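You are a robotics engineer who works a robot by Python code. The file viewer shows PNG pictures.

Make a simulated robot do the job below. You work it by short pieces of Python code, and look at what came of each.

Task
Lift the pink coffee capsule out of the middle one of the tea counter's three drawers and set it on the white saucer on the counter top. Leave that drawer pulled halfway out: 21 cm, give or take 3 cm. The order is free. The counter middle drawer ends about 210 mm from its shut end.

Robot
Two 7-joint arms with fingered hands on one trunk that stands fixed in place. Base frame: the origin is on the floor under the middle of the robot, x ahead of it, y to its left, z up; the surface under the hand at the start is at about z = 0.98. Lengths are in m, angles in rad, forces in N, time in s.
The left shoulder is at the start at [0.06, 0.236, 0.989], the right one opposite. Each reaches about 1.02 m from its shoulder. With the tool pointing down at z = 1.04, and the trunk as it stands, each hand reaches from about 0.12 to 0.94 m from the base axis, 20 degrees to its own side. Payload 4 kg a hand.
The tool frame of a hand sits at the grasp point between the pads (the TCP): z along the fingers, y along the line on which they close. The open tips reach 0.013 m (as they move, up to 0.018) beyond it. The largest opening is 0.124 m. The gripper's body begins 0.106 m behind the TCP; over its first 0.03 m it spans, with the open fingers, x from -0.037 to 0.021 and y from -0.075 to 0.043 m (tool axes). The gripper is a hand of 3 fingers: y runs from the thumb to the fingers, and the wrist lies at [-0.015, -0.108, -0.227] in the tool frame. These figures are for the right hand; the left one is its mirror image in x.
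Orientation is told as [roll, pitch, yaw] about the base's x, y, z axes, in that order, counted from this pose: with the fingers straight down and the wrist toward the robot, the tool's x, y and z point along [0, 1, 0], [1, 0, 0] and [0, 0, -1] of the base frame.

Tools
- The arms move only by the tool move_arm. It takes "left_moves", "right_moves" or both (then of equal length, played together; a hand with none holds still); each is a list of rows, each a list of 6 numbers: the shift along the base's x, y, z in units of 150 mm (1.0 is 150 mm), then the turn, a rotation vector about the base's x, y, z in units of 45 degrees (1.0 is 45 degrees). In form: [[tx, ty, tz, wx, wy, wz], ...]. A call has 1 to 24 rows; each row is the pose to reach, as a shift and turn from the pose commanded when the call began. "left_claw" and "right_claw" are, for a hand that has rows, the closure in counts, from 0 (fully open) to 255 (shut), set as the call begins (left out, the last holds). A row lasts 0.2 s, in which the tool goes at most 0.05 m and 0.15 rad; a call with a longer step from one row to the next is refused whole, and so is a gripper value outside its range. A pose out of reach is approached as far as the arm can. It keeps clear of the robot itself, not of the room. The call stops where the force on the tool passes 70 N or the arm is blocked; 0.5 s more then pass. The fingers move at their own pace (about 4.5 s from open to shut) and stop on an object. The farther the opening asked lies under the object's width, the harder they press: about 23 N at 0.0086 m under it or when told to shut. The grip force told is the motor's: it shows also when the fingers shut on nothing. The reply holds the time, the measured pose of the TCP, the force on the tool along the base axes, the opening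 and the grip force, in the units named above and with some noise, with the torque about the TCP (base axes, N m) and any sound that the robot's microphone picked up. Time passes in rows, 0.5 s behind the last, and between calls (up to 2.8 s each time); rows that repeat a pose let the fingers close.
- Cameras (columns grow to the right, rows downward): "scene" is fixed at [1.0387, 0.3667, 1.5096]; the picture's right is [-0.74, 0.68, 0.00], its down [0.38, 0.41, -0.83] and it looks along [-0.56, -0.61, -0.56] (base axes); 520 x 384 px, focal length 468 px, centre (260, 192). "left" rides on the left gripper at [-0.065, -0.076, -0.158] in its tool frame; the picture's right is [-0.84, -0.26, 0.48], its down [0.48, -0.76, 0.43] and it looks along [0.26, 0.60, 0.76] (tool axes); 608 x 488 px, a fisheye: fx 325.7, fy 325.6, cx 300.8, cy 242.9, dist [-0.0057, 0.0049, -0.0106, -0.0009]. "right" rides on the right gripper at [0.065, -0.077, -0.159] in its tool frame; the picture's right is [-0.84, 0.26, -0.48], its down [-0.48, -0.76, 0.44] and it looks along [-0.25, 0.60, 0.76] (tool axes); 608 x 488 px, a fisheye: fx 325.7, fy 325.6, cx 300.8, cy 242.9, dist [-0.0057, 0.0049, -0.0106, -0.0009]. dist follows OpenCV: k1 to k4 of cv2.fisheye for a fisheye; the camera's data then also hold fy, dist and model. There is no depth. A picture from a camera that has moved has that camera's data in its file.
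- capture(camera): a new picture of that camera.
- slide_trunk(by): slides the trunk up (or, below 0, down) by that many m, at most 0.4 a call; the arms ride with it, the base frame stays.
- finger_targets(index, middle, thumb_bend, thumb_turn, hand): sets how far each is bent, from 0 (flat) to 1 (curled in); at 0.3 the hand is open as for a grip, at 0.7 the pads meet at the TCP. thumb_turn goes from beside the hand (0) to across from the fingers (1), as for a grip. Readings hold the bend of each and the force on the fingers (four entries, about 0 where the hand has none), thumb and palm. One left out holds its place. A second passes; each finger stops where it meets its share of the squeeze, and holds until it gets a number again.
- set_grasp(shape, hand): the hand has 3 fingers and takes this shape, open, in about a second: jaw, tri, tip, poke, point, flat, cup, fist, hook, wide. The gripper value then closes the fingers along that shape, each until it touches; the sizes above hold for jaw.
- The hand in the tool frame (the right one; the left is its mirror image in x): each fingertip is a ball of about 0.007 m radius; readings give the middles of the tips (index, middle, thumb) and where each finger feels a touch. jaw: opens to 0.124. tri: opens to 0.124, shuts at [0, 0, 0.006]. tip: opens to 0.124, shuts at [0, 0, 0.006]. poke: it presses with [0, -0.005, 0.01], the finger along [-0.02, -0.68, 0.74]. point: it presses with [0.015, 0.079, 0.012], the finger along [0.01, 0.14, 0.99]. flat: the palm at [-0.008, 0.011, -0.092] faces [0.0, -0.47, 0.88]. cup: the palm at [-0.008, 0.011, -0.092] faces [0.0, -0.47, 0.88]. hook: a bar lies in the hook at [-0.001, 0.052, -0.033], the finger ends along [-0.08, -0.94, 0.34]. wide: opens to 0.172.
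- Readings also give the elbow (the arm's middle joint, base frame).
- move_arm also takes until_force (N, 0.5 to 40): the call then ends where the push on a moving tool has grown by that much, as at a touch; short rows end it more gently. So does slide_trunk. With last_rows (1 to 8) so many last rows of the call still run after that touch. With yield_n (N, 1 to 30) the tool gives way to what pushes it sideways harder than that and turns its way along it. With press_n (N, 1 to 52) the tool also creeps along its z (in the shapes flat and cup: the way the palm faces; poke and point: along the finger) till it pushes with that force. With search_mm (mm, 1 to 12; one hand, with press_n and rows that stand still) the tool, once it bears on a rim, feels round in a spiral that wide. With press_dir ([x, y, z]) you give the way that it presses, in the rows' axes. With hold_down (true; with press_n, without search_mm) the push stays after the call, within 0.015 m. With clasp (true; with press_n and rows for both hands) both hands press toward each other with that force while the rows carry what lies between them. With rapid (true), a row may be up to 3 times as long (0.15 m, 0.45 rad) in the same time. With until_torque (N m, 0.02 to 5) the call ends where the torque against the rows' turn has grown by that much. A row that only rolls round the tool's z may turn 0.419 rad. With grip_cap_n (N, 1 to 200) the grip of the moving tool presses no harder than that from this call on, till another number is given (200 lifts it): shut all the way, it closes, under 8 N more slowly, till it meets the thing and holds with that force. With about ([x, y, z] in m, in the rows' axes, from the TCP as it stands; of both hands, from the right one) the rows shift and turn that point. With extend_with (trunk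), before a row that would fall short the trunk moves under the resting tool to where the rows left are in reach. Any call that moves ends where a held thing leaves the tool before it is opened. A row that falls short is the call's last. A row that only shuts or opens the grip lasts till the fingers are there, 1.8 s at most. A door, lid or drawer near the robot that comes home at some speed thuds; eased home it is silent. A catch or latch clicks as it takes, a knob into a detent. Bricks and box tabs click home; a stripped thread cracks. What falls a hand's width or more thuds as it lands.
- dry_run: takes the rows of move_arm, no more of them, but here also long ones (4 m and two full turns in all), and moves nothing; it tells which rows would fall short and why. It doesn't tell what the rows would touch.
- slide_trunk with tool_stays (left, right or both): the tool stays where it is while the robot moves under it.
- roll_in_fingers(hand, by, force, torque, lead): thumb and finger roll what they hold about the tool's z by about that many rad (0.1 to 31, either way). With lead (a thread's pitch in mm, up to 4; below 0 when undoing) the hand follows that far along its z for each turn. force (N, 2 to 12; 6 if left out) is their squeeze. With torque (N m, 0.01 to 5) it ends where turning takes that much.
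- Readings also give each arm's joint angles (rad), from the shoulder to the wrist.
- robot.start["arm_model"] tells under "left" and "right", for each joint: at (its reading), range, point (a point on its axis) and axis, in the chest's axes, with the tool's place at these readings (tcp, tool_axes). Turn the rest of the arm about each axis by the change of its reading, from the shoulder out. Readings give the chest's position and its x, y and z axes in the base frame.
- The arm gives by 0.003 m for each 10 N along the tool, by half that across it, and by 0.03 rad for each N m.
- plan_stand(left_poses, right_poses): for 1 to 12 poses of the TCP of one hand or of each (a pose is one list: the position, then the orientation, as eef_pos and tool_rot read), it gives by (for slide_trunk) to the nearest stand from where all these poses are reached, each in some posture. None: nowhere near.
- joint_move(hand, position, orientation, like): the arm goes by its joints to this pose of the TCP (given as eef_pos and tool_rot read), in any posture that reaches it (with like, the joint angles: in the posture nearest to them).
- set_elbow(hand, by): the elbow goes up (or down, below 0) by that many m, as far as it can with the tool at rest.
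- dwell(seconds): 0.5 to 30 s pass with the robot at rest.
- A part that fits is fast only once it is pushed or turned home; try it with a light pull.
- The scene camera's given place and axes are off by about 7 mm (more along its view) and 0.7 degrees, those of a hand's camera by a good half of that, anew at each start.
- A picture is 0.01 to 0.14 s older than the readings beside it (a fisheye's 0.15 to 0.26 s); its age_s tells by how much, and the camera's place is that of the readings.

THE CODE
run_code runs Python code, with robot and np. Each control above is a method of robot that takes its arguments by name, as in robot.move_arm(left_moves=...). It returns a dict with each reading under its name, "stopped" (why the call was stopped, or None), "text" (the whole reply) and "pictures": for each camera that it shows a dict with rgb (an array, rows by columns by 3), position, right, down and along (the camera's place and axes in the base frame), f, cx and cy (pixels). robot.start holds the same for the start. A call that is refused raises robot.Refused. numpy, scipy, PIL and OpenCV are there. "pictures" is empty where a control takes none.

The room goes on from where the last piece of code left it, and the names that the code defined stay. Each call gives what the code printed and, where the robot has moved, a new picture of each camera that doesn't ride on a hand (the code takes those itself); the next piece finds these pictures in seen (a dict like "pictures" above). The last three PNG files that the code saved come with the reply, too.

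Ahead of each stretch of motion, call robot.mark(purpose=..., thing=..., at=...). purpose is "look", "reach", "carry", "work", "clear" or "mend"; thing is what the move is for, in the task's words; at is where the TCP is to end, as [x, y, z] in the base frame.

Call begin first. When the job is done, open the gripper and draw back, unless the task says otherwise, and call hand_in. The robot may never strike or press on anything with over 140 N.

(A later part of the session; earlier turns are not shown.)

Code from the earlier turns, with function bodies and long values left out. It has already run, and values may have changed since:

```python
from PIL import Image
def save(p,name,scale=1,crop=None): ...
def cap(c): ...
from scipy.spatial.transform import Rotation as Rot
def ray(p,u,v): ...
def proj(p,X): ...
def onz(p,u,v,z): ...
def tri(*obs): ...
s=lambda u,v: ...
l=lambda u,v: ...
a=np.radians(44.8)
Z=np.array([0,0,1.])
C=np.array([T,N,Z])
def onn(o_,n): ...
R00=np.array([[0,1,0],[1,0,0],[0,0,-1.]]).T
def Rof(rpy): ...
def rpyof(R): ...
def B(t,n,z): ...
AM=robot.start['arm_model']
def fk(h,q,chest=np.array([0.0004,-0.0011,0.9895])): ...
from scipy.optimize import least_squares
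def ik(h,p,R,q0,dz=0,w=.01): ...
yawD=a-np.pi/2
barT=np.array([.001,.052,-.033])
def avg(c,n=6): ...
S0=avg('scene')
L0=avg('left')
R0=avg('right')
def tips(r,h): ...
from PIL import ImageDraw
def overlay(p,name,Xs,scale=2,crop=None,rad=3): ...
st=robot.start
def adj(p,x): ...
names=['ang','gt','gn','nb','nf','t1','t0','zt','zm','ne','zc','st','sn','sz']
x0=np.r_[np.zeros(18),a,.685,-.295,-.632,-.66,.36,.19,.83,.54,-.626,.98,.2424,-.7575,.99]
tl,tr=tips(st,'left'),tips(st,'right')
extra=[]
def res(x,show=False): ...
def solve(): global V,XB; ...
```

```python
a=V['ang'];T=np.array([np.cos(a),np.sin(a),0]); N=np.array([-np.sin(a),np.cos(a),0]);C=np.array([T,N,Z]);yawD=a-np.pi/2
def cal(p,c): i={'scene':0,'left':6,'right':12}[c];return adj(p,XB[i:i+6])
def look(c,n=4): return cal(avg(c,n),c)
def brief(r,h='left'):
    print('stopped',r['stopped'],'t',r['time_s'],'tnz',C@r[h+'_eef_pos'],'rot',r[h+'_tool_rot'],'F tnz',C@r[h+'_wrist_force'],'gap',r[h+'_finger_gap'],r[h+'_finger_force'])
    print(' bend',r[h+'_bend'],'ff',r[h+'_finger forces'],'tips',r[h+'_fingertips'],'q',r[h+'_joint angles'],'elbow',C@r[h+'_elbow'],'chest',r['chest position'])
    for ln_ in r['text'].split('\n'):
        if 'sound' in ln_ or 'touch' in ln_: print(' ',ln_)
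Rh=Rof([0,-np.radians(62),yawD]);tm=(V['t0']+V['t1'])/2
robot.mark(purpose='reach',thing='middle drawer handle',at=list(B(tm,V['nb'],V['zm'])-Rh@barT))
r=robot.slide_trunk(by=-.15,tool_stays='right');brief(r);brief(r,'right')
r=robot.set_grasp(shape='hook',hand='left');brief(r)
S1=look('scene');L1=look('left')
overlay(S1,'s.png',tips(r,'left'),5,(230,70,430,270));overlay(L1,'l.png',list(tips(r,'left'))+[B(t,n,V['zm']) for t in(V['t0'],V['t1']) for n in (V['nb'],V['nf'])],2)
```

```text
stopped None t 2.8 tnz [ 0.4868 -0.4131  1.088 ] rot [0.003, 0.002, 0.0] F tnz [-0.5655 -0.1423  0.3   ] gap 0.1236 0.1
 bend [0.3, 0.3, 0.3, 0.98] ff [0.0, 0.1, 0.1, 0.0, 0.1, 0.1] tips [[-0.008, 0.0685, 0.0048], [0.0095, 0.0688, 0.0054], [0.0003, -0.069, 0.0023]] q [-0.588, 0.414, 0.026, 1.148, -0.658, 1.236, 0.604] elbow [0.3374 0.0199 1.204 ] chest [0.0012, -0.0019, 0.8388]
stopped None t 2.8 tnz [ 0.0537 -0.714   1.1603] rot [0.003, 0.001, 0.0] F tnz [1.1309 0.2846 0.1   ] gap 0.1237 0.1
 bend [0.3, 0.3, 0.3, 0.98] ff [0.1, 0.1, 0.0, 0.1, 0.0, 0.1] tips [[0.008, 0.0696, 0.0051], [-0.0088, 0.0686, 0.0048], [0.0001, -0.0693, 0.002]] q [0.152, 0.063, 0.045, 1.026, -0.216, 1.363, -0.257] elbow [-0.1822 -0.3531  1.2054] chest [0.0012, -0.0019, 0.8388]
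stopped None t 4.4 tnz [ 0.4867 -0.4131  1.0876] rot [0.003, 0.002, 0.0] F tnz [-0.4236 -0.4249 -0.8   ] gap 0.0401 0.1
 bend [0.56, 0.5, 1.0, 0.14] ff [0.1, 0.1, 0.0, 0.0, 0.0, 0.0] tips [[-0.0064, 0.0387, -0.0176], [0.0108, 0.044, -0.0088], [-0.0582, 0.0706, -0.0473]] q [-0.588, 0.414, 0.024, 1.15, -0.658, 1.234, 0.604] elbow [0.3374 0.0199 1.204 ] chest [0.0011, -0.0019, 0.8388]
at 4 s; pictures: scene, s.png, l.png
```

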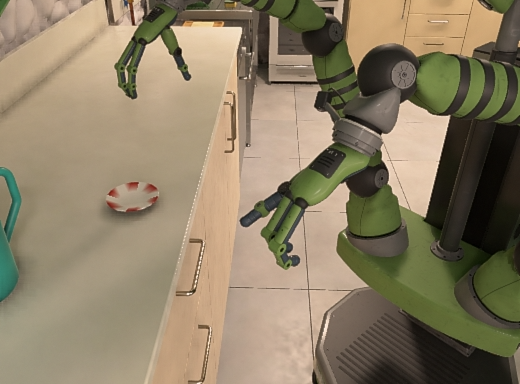

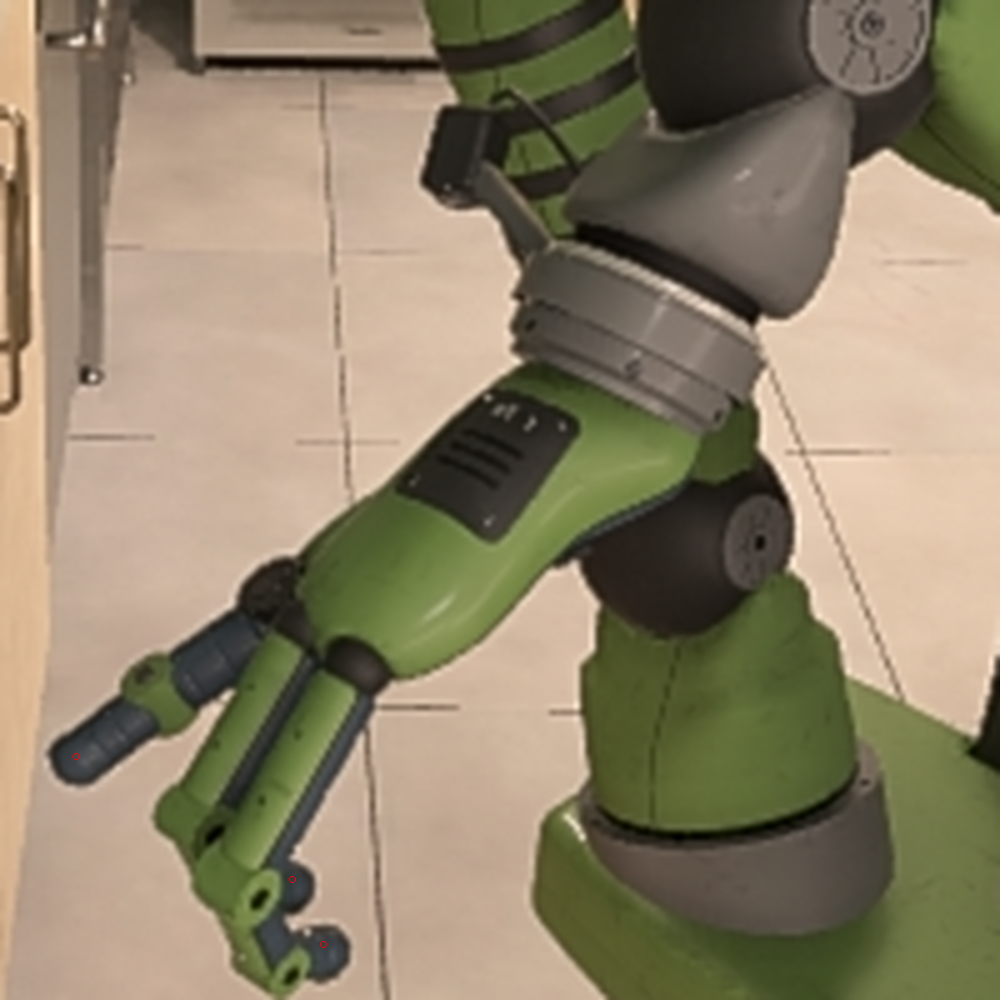

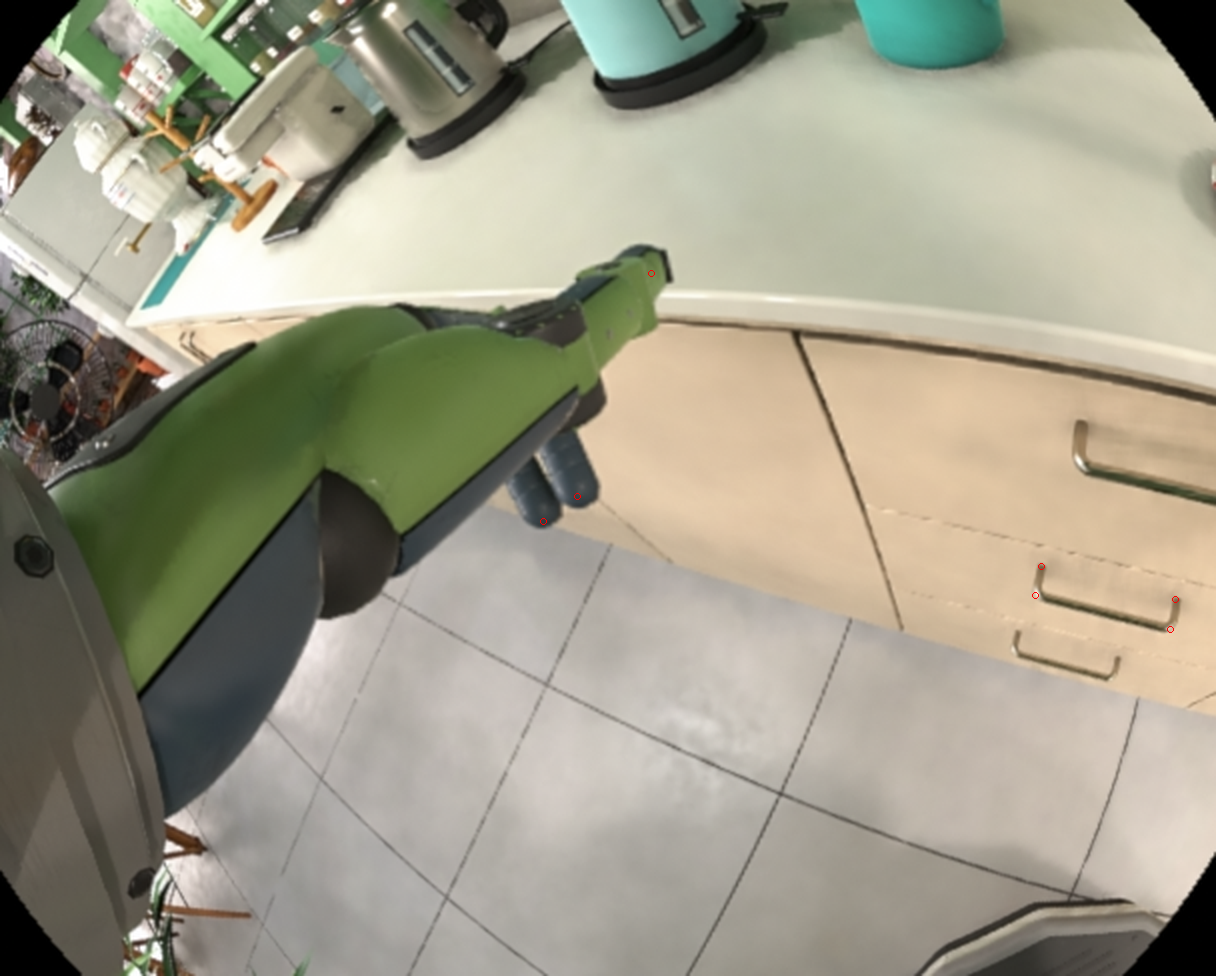

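```python
from scipy.interpolate import PchipInterpolator,CubicSpline
CMD={'left':(np.array(r['left_eef_pos']),Rof([0,0,0])),'right':(np.array(r['right_eef_pos']),Rof([0,0,0]))}
def row(h,p,R):
    p0,Rr=CMD[h];return list(np.r_[(p-p0)/.15,Rot.from_matrix(R@Rr.T).as_rotvec()/(np.pi/4)])
def path(h,wps,vmax=.042,wmax=.125,nmin=2,ease=.25):
    W=np.array([np.zeros(6)]+[row(h,*w) for w in wps])
    cost=lambda D:np.maximum(np.linalg.norm(D[:,:3],axis=1)*.15/vmax,np.linalg.norm(D[:,3:],axis=1)*np.pi/4/wmax)
    s_=np.r_[0,np.cumsum(cost(np.diff(W,axis=0))+1e-6)]
    F=PchipInterpolator(s_,W)(np.linspace(0,s_[-1],600));L=np.r_[0,np.cumsum(cost(np.diff(F,axis=0)))]
    n=max(nmin,int(np.ceil(L[-1]/(1-ease))))
    tt=np.linspace(0,1,1001);vv=np.clip(np.minimum(tt,1-tt)/ease,0,1);ss=np.cumsum(vv);ss/=ss[-1]
    u=np.interp(np.arange(1,n+1)/n,tt,ss)*L[-1]
    return np.array([np.interp(u,L,F[:,k]) for k in range(6)]).T.tolist()
def go(h,wps,vmax=.042,wmax=.125,nmin=2,hold=0,ease=.25,**kw):
    rows=path(h,wps,vmax,wmax,nmin,ease);rows+= [rows[-1]]*hold
    r=robot.move_arm(**{h+'_moves':rows},**kw)
    pm=np.array(r[h+'_eef_pos'])
    CMD[h]=wps[-1] if (r['stopped'] is None and 'yield_n' not in kw) else (pm,Rof(r[h+'_tool_rot']))
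    print(len(rows),'rows; err',C@(pm-wps[-1][0]),Rot.from_matrix(Rof(r[h+'_tool_rot'])@wps[-1][1].T).as_rotvec());brief(r,h);return r
Rh=Rof([0,-np.radians(63),yawD+np.radians(13)])
tipsT=np.array(r['left_fingertips']);print((C@Rh@tipsT.T).T,C@Rh@barT)
def hookpose(t,n,z): return (B(t,n,z)-Rh@tipsT[1],Rh)   # by the middle fingertip
pre=hookpose(.30,V['nb']+.015,V['zm']+.04)
print(robot.dry_run(left_moves=path('left',[pre]))['text'],len(path('left',[pre])))
print(robot.dry_run(left_moves=[row('left',*w) for w in [pre]+[hookpose(.30,V['nf']+.011+d,V['zm']-.015) for d in (0,.1,.21,.25,.3,.35)]])['text'])
```

```text
[[-0.0058 -0.0033  0.0425]
 [ 0.0133 -0.0094  0.0432]
 [-0.059  -0.0033  0.0844]] [-0.0003  0.0059  0.0613]
every row is in reach
left fingertips at the last pose, as now bent (base frame): [[0.619, -0.225, 0.615], [0.637, -0.215, 0.615], [0.582, -0.262, 0.657]] 19
left hand would fall short: row 6, 7 (row 6: the arm would meet the robot's body; short by 0.027 m and 0.0 rad; another posture of the arm reaches the last pose; with extend_with the robot looks for a place from which the rows are in reach)
left fingertips at the last pose, as now bent (base frame): [[0.397, -0.002, 0.56], [0.415, 0.008, 0.56], [0.36, -0.039, 0.602]]
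at 4 s; pictures: scene
```

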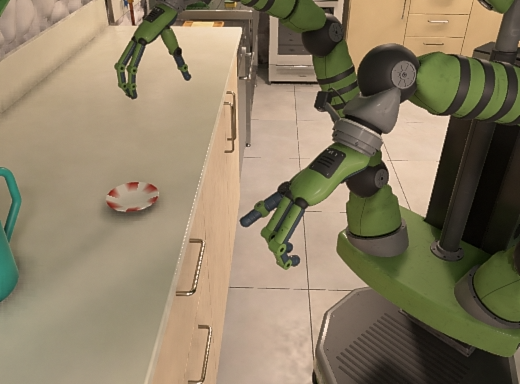

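```python
robot.mark(purpose='reach',thing='middle drawer handle',at=list(hookpose(.30,V['nf']+.011,V['zm']-.015)[0]))
r=go('left',[pre])
S2=look('scene');L2raw=avg('left');L2=cal(L2raw,'left')
HP=lambda d=0:[B(t,n+d,V['zm']) for t in(V['t0'],V['t1']) for n in (V['nb'],V['nf'])]
overlay(S2,'s.png',list(tips(r,'left'))+HP(),6,(160,260,330,384));overlay(L2,'l.png',list(tips(r,'left'))+HP(),2)
```

```text
19 rows; err [-0.0009  0.0023  0.0014] [-0.0008 -0.0012  0.004 ]
stopped None t 11.2 tnz [ 0.2859 -0.5917  0.5726] rot [0.0, -1.101, -0.556] F tnz [-0.7067 -0.2839 -0.2   ] gap 0.0401 0.0
 bend [0.57, 0.51, 1.0, 0.14] ff [0.0, 0.0, 0.1, 0.0, 0.1, 0.0] tips [[-0.0066, 0.0396, -0.0184], [0.0111, 0.0433, -0.0093], [-0.0582, 0.0706, -0.0473]] q [-1.218, 1.679, -0.702, 1.817, 0.531, -1.449, 0.482] elbow [ 0.0657 -0.2426  0.8933] chest [0.0009, -0.0014, 0.8394]
at 11 s; pictures: scene, s.png, l.png
```

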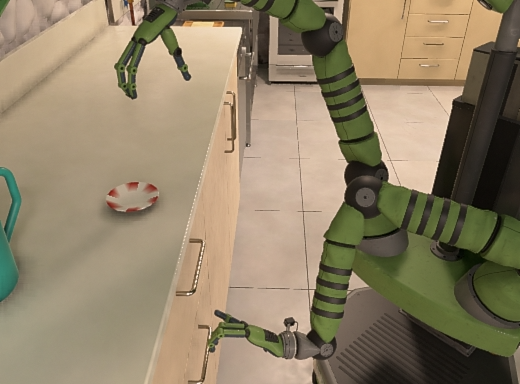

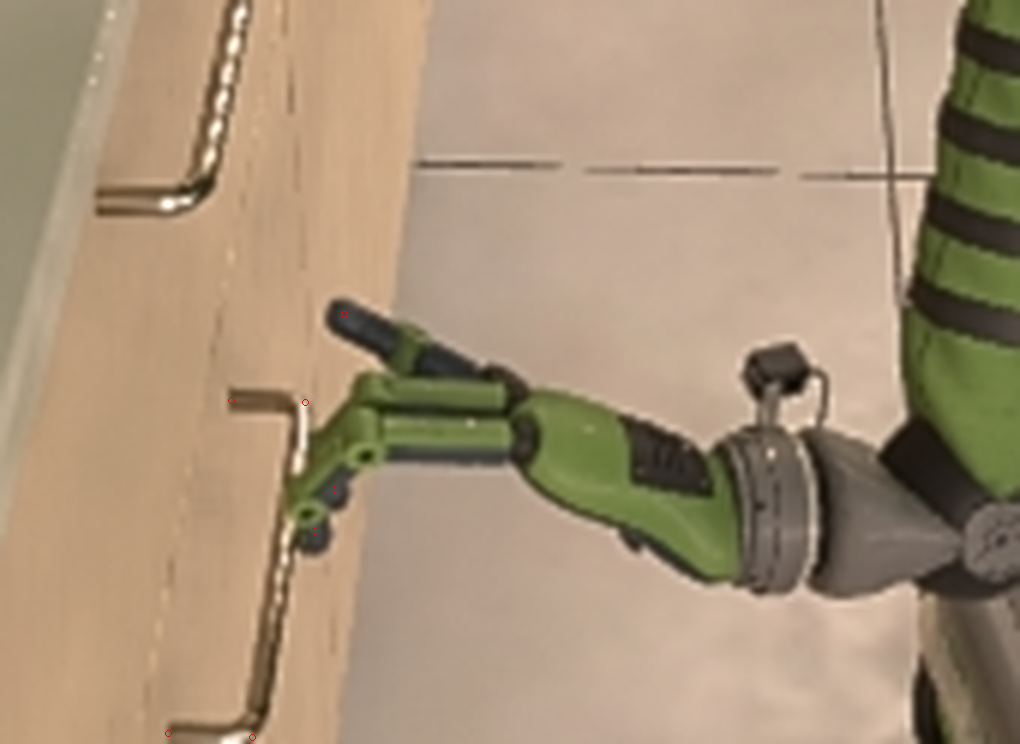

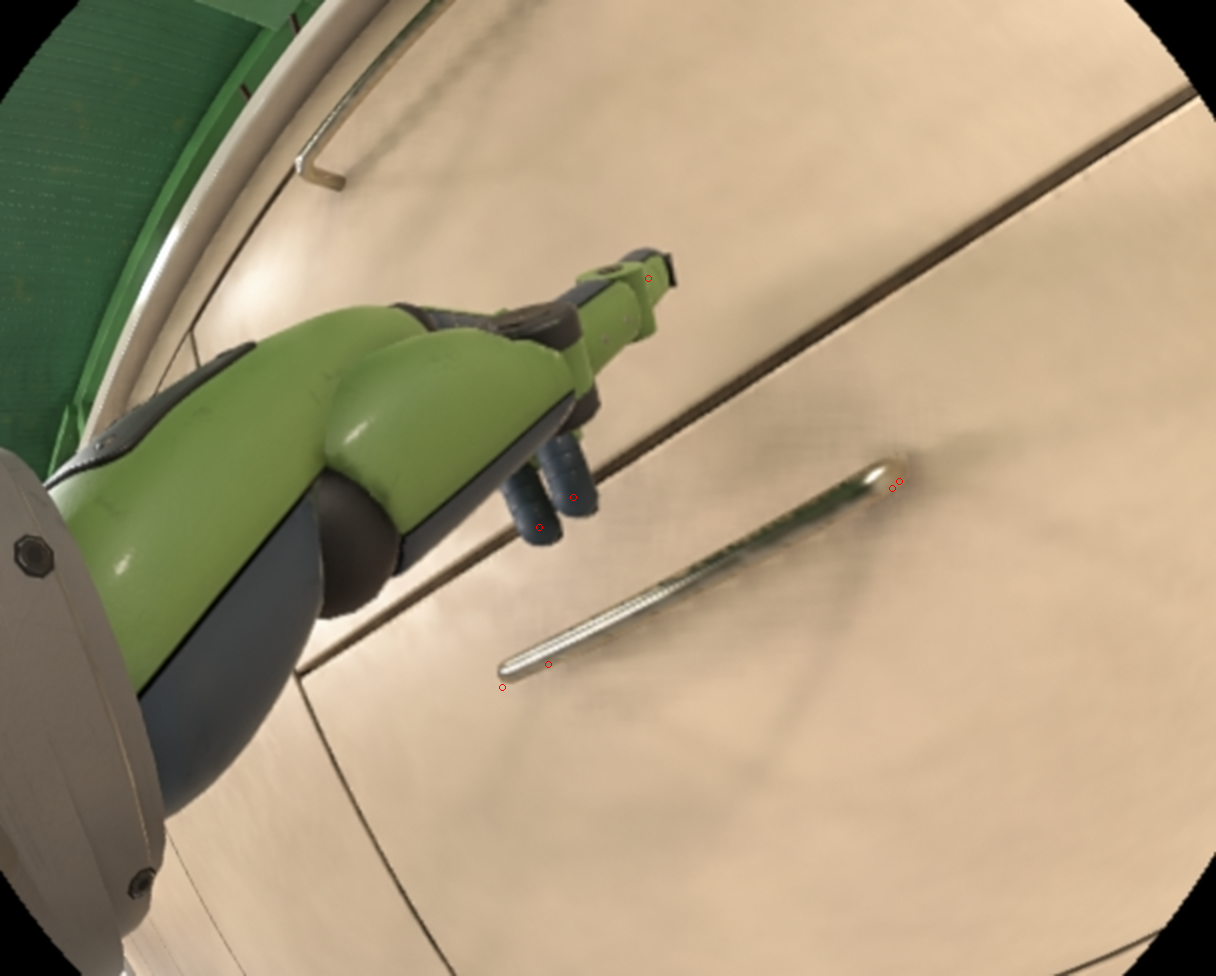

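```python
tp2=tips(r,'left')
def ex1(x,v,b,pt,ln,c,Cc):
    S=adj(S0,x[:6]);L=adj(L2raw,x[6:12])
    for X,uv in zip(tp2,[(333,492),(313,537),(343,316)]):pt(S,X,c(*uv,6,160,260),.7)
    for uv in[(560,648),(700,573),(840,492)]:ln(L,b(0,v['nb'],v['zm']),Cc[0],c(*uv,2),1.5)
    pt(L,b(v['t1'],v['nb'],v['zm']),c(501,677,2),2);pt(L,b(v['t0'],v['nf'],v['zm']),c(893,468,2),2)
    pt(L,b(v['t1'],v['nf'],v['zt']),c(343,184,2),1.5);pt(L,b(v['t1'],v['nb'],v['zt']),c(298,168,2),1.5)
extra=[ex1];solve()
Cold=C.copy()
a=V['ang'];T=np.array([np.cos(a),np.sin(a),0]); N=np.array([-np.sin(a),np.cos(a),0]);C=np.array([T,N,Z]);yawD=a-np.pi/2
L2=cal(L2raw,'left')
for uv in[(298,677),(900,275),(1110,955),(193,330)]:print(C@onn((L2,uv[0]/2-.5,uv[1]/2-.5),V['nf']))
print((C@tp2.T).T)
print(robot.dry_run(left_moves=[row('left',*w) for w in [hookpose(.30,V['nf']+.011+d,V['zm']-.015) for d in (0,.05,.1,.15,.18,.21,.23,.25,.3)]])['text'])
```

```text
[0.3 0.3] [0.7 0. ] [-1.   0.1] [-0.6 -0.2] [-0.6 -0. ] [ 0.9 -0.9] [ 0.2 -0. ] [-0.3 -1.3] [0.8 0.2] [0.  1.2] [-0.1 -1.3] [0.1 0.7] [-0.   0.1] [-0.4 -0.4] [0.1 0.3] [-0.2  0.1] [-1.4  0.2] [1.1 0. ] [ 0.6 -0.3] [0.  0.1] [0.3 0.2] [-0.3 -0.6] [-0.4 -0.6] [ 0.2 -0.3] [ 0.2 -0.1] [0.4 0.3] [-0.4 -0.5] [ 0.3 -0. ] [0.8 0. ] [-0.4 -0.4] [-0.4 -0.4] [-0.   0.6] -0.0 -1.0 1.2 -0.1 0.2 -0.0 1.3 -0.9 0.1 [-0.2 -0.1] [-0.1  0.1] [0.3 0.4] [ 0.3 -0.1] [0.2 0.4] -1.3 0.4 2.3 [-1.5 -1. ] [-0.6  0.1] [-1.  -0.2] [-0.4  1. ] 
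 [[ 0.0133  0.0087  0.0009  0.0075 -0.0012 -0.0068]
 [ 0.0039  0.001  -0.0016 -0.0026  0.0007 -0.0009]
 [ 0.0034 -0.     -0.0083  0.0029  0.0022  0.0042]] 17.348706333952293
ang 0.784 0.0031
gt 0.6802 0.0031
gn -0.2993 0.0027
nb -0.6181 0.0012
nf -0.6495 0.0014
t1 0.3608 0.0022
t0 0.2023 0.0023
zt 0.8582 0.0014
zm 0.5791 0.0008
ne -0.6271 0.0014
zc 0.9782 0.0041
st 0.2295 0.0026
sn -0.75 0.0015
sz 0.9896 0.002
[ 0.5565 -0.6495  0.6301]
[ 0.1661 -0.6495  0.6313]
[ 0.1917 -0.6495  0.3529]
[ 0.5557 -0.6495  0.906 ]
[[ 0.2797 -0.5947  0.6162]
 [ 0.2992 -0.6002  0.6154]
 [ 0.2268 -0.5951  0.657 ]]
every row is in reach
left fingertips at the last pose, as now bent (base frame): [[0.431, -0.037, 0.565], [0.449, -0.027, 0.565], [0.395, -0.074, 0.607]]
at 11 s; pictures: scene
```

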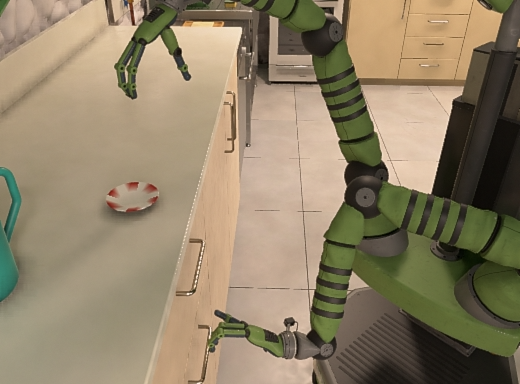

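```python
tipsT=np.array(r['left_fingertips'])
CMD['left']=(np.array(r['left_eef_pos']),Rh)
w=[hookpose(.30,-.632,.608),hookpose(.30,-.6375,.592),hookpose(.30,-.6375,.565)]
robot.mark(purpose='reach',thing='middle drawer handle',at=list(w[-1][0]))
r=go('left',w,vmax=.01,until_force=8)
print((C@tips(r,'left').T).T)
S3=look('scene');L3=look('left')
overlay(S3,'s.png',list(tips(r,'left'))+HP(),6,(160,260,330,384));overlay(L3,'l.png',list(tips(r,'left'))+HP(),2)
```

```text
11 rows; err [ 0.0007 -0.0005 -0.0001] [-0.0008 -0.0012  0.004 ]
stopped None t 14.9 tnz [ 0.2873 -0.6294  0.5221] rot [0.0, -1.101, -0.556] F tnz [ 1.2026 -0.3519  0.2   ] gap 0.0401 0.1
 bend [0.57, 0.51, 1.0, 0.14] ff [0.1, 0.0, 0.0, 0.1, 0.0, 0.0] tips [[-0.0066, 0.0396, -0.0184], [0.0111, 0.0433, -0.0093], [-0.0582, 0.0706, -0.0473]] q [-1.143, 1.792, -0.689, 1.597, 0.56, -1.389, 0.415] elbow [ 0.0854 -0.2564  0.8448] chest [0.0012, -0.0019, 0.8379]
[[ 0.2812 -0.6324  0.5657]
 [ 0.3007 -0.6379  0.5649]
 [ 0.2283 -0.6328  0.6065]]
at 15 s; pictures: scene, s.png, l.png
```

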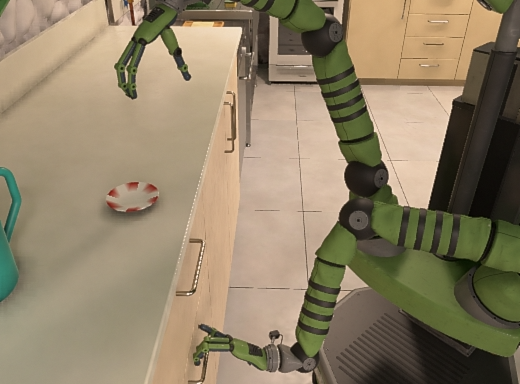

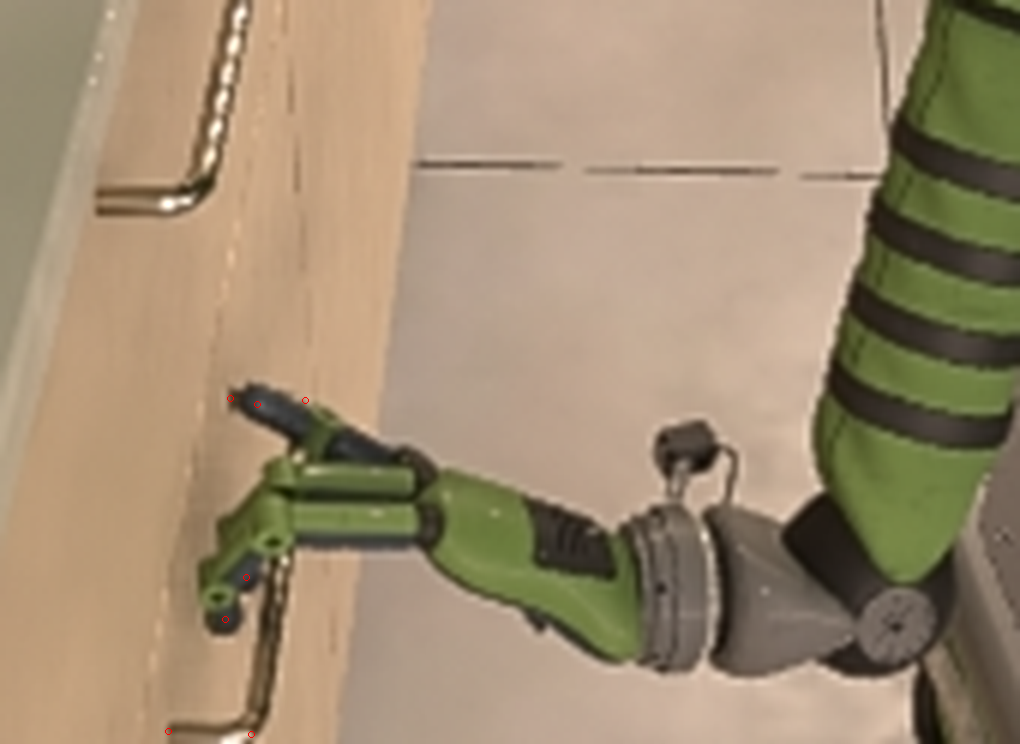

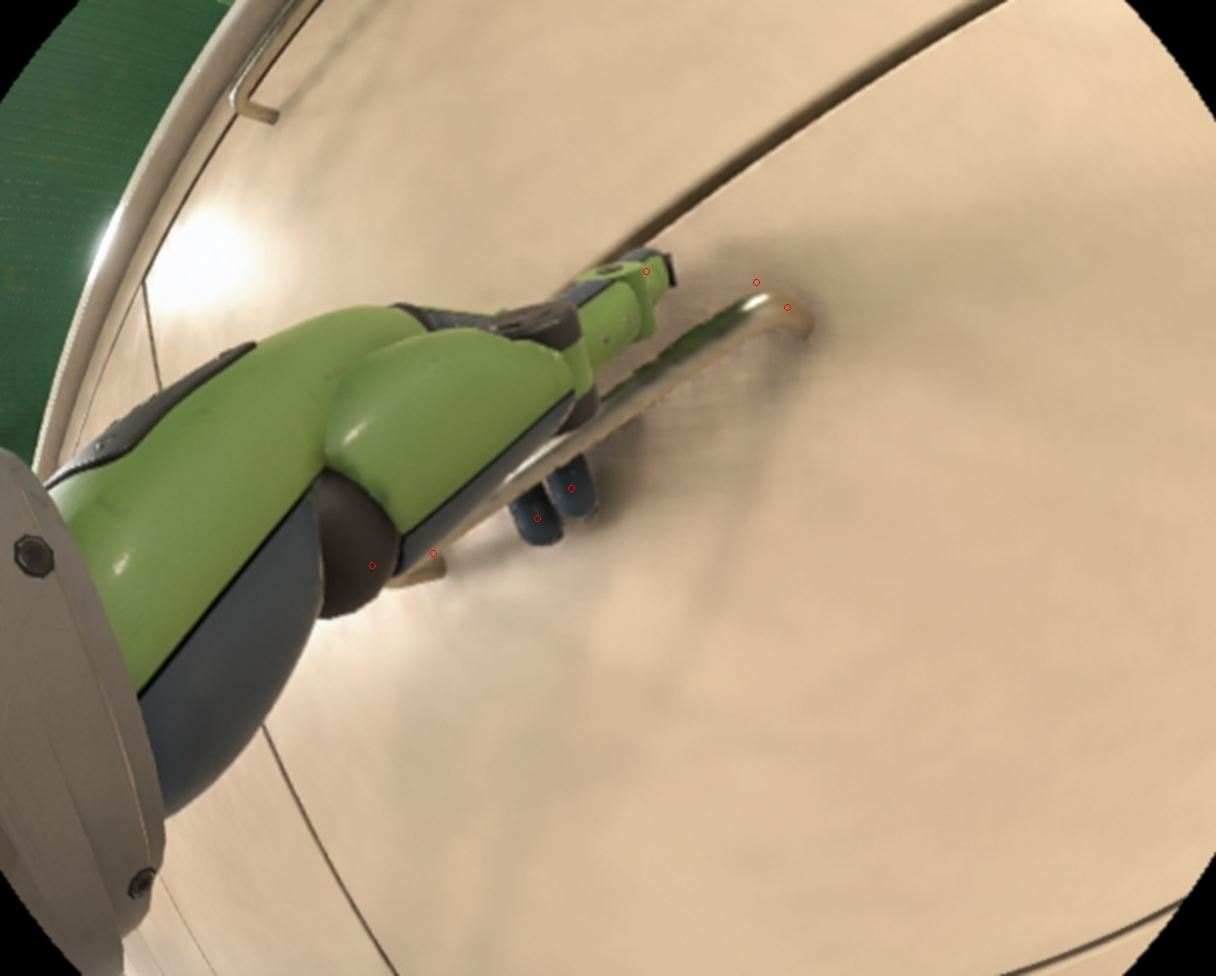

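```python
w=[hookpose(.30,-.6315,.562),hookpose(.30,-.6375+.222,.562)]
robot.mark(purpose='work',thing='middle drawer',at=list(w[-1][0]))
r=go('left',w,vmax=.017,ease=.3)
print((C@tips(r,'left').T).T)
S4=look('scene');L4=look('left');R4=look('right')
save(S4,'s.png',5,(160,220,400,384));overlay(L4,'l.png',list(tips(r,'left'))+HP(.215),2);save(R4,'r.png',2)
```

```text
19 rows; err [-0.0003  0.     -0.0004] [0.0029 0.0012 0.0036]
stopped None t 19.2 tnz [ 0.2864 -0.4069  0.5188] rot [0.004, -1.097, -0.56] F tnz [-0.7736 -3.0416 -1.3   ] gap 0.0401 0.0
 bend [0.56, 0.51, 1.0, 0.14] ff [3.6, 0.1, 0.1, 0.0, 0.0, 0.0] tips [[-0.0072, 0.039, -0.0175], [0.0111, 0.0433, -0.0093], [-0.0582, 0.0706, -0.0473]] q [-1.216, 1.815, -0.553, 2.192, 0.688, -1.901, 0.672] elbow [ 0.0518 -0.2442  0.8381] chest [0.0008, -0.0011, 0.8403]
  left_touch: [[-0.0079, 0.0508, -0.0261], -, -]
[[ 0.2798 -0.4107  0.5615]
 [ 0.2997 -0.4156  0.5616]
 [ 0.2273 -0.4106  0.6031]]
at 19 s; pictures: scene, s.png, l.png, r.png
```

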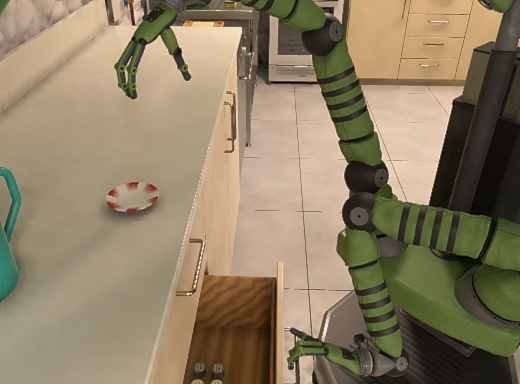

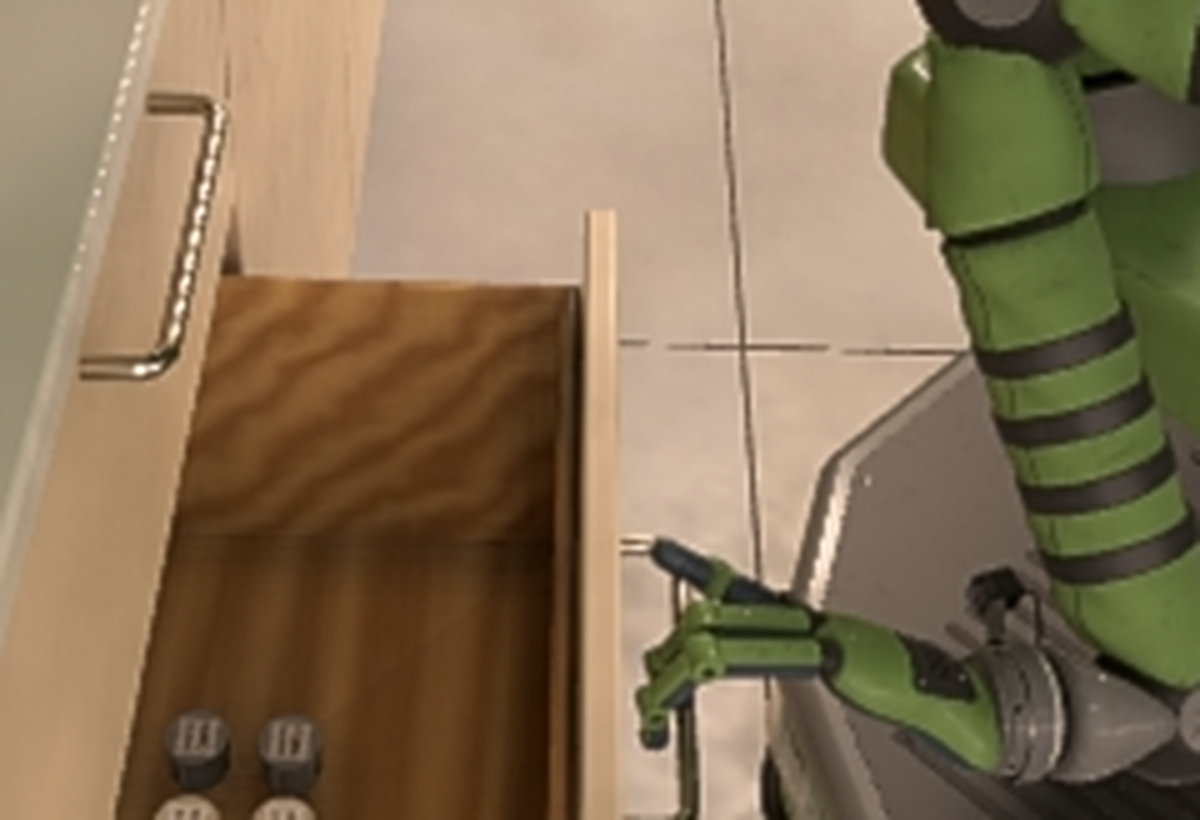

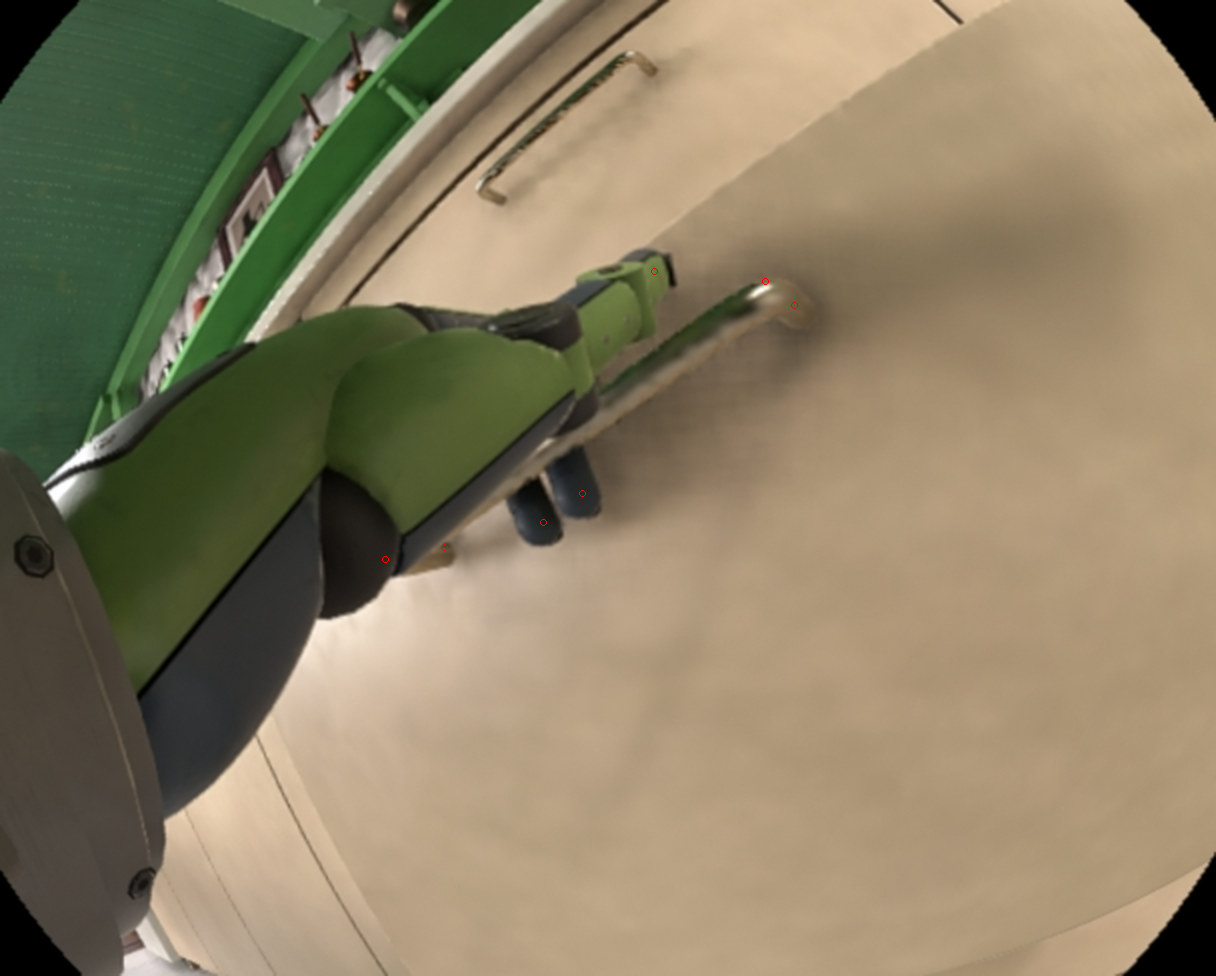

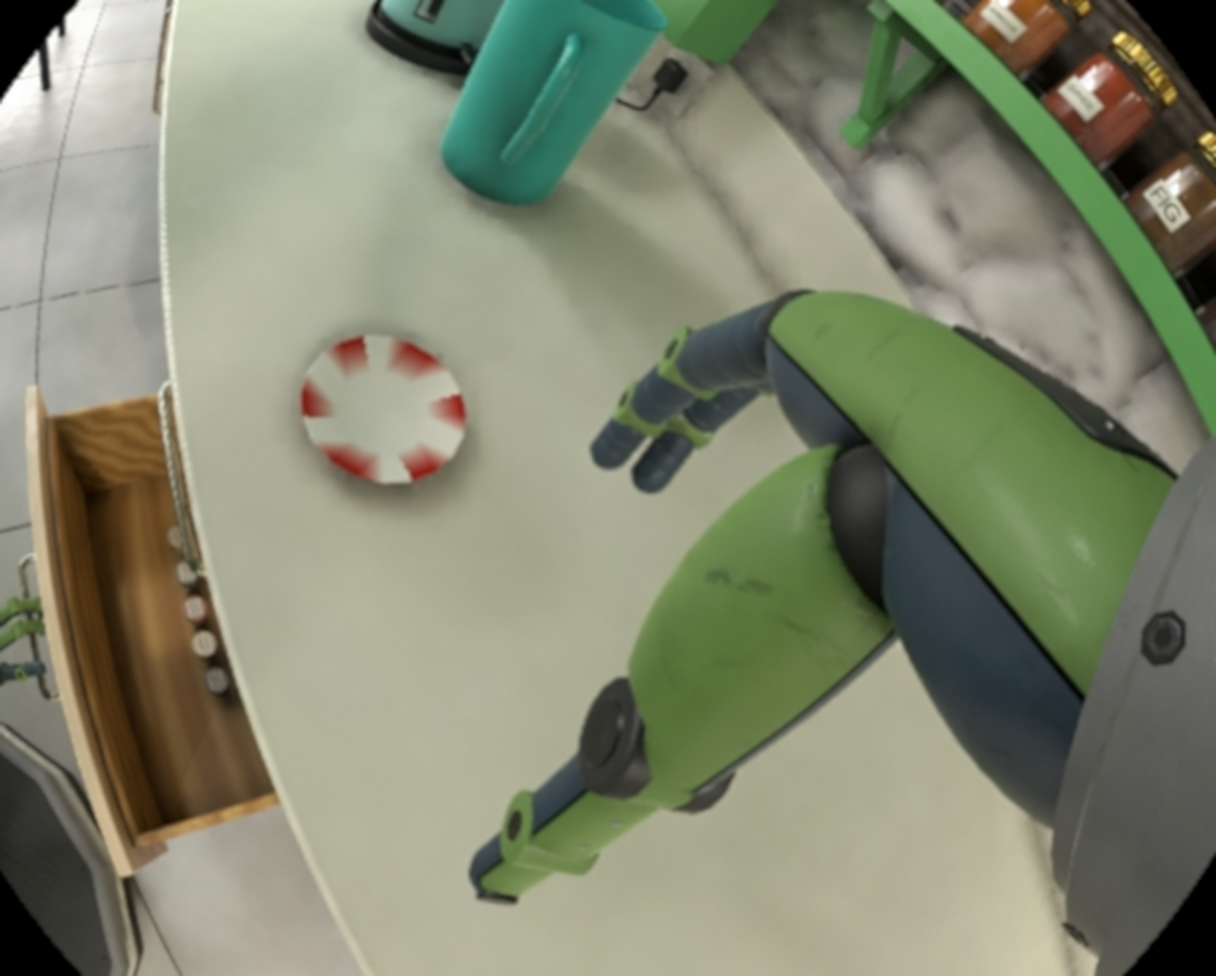

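```python
S4=look('scene',12);R4=look('right',12)
def bright(p,g):q=dict(p);q['rgb']=np.clip(p['rgb']*g,0,255);return q
save(bright(S4,1.5),'s.png',10,(175,310,295,384));save(bright(R4,1.4),'r.png',10,(50,255,140,360))
sc=lambda u,v:(S4,160+u/5-.5,220+v/5-.5); rc=lambda u,v:(R4,u/2-.5,v/2-.5)
X,e=tri(sc(290,738),rc(217,680));print('dark',C@X,e)
X,e=tri(sc(284,820),rc(204,643));print('cream',C@X,e)
zt=X[2]
for uv in[(217,680),(204,643),(195,608),(187,573),(179,538)]:print(C@onz(*rc(*uv),zt))
for uv in[(290,738),(198,734),(260,738),(320,738)]:print(C@onz(*sc(*uv),zt))
print('front top',[C@onz(*sc(*uv),.629) for uv in[(586,210),(617,210),(585,800),(620,800)]])
X,e=tri(sc(617,210),rc(120,877));print('corner',C@X,e)
X,e=tri(sc(582,287),rc(137,846));print('side top',C@X,e)
```

```text
dark [ 0.2006 -0.6105  0.4127] [0.002584116894085459, 0.0025841168940855244]
cream [ 0.2527 -0.6075  0.4157] [0.002503057965528276, 0.002503057965528293]
[ 0.2004 -0.6131  0.4157]
[ 0.2531 -0.61    0.4157]
[ 0.303  -0.6103  0.4157]
[ 0.354  -0.6109  0.4157]
[ 0.4069 -0.6103  0.4157]
[ 0.2024 -0.6075  0.4157]
[ 0.202  -0.6579  0.4157]
[ 0.2031 -0.6238  0.4157]
[ 0.2018 -0.5912  0.4157]
front top [array([ 0.008 , -0.4533,  0.629 ]), array([ 0.0073, -0.4359,  0.629 ]), array([ 0.3825, -0.4506,  0.629 ]), array([ 0.3819, -0.4356,  0.629 ])]
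corner [ 0.0009 -0.4375  0.6224] [0.0019930102688723882, 0.0019930102688723956]
side top [ 0.0249 -0.4588  0.5845] [0.004654379615551734, 0.004654379615551692]
at 19 s; pictures: s.png, r.png
```

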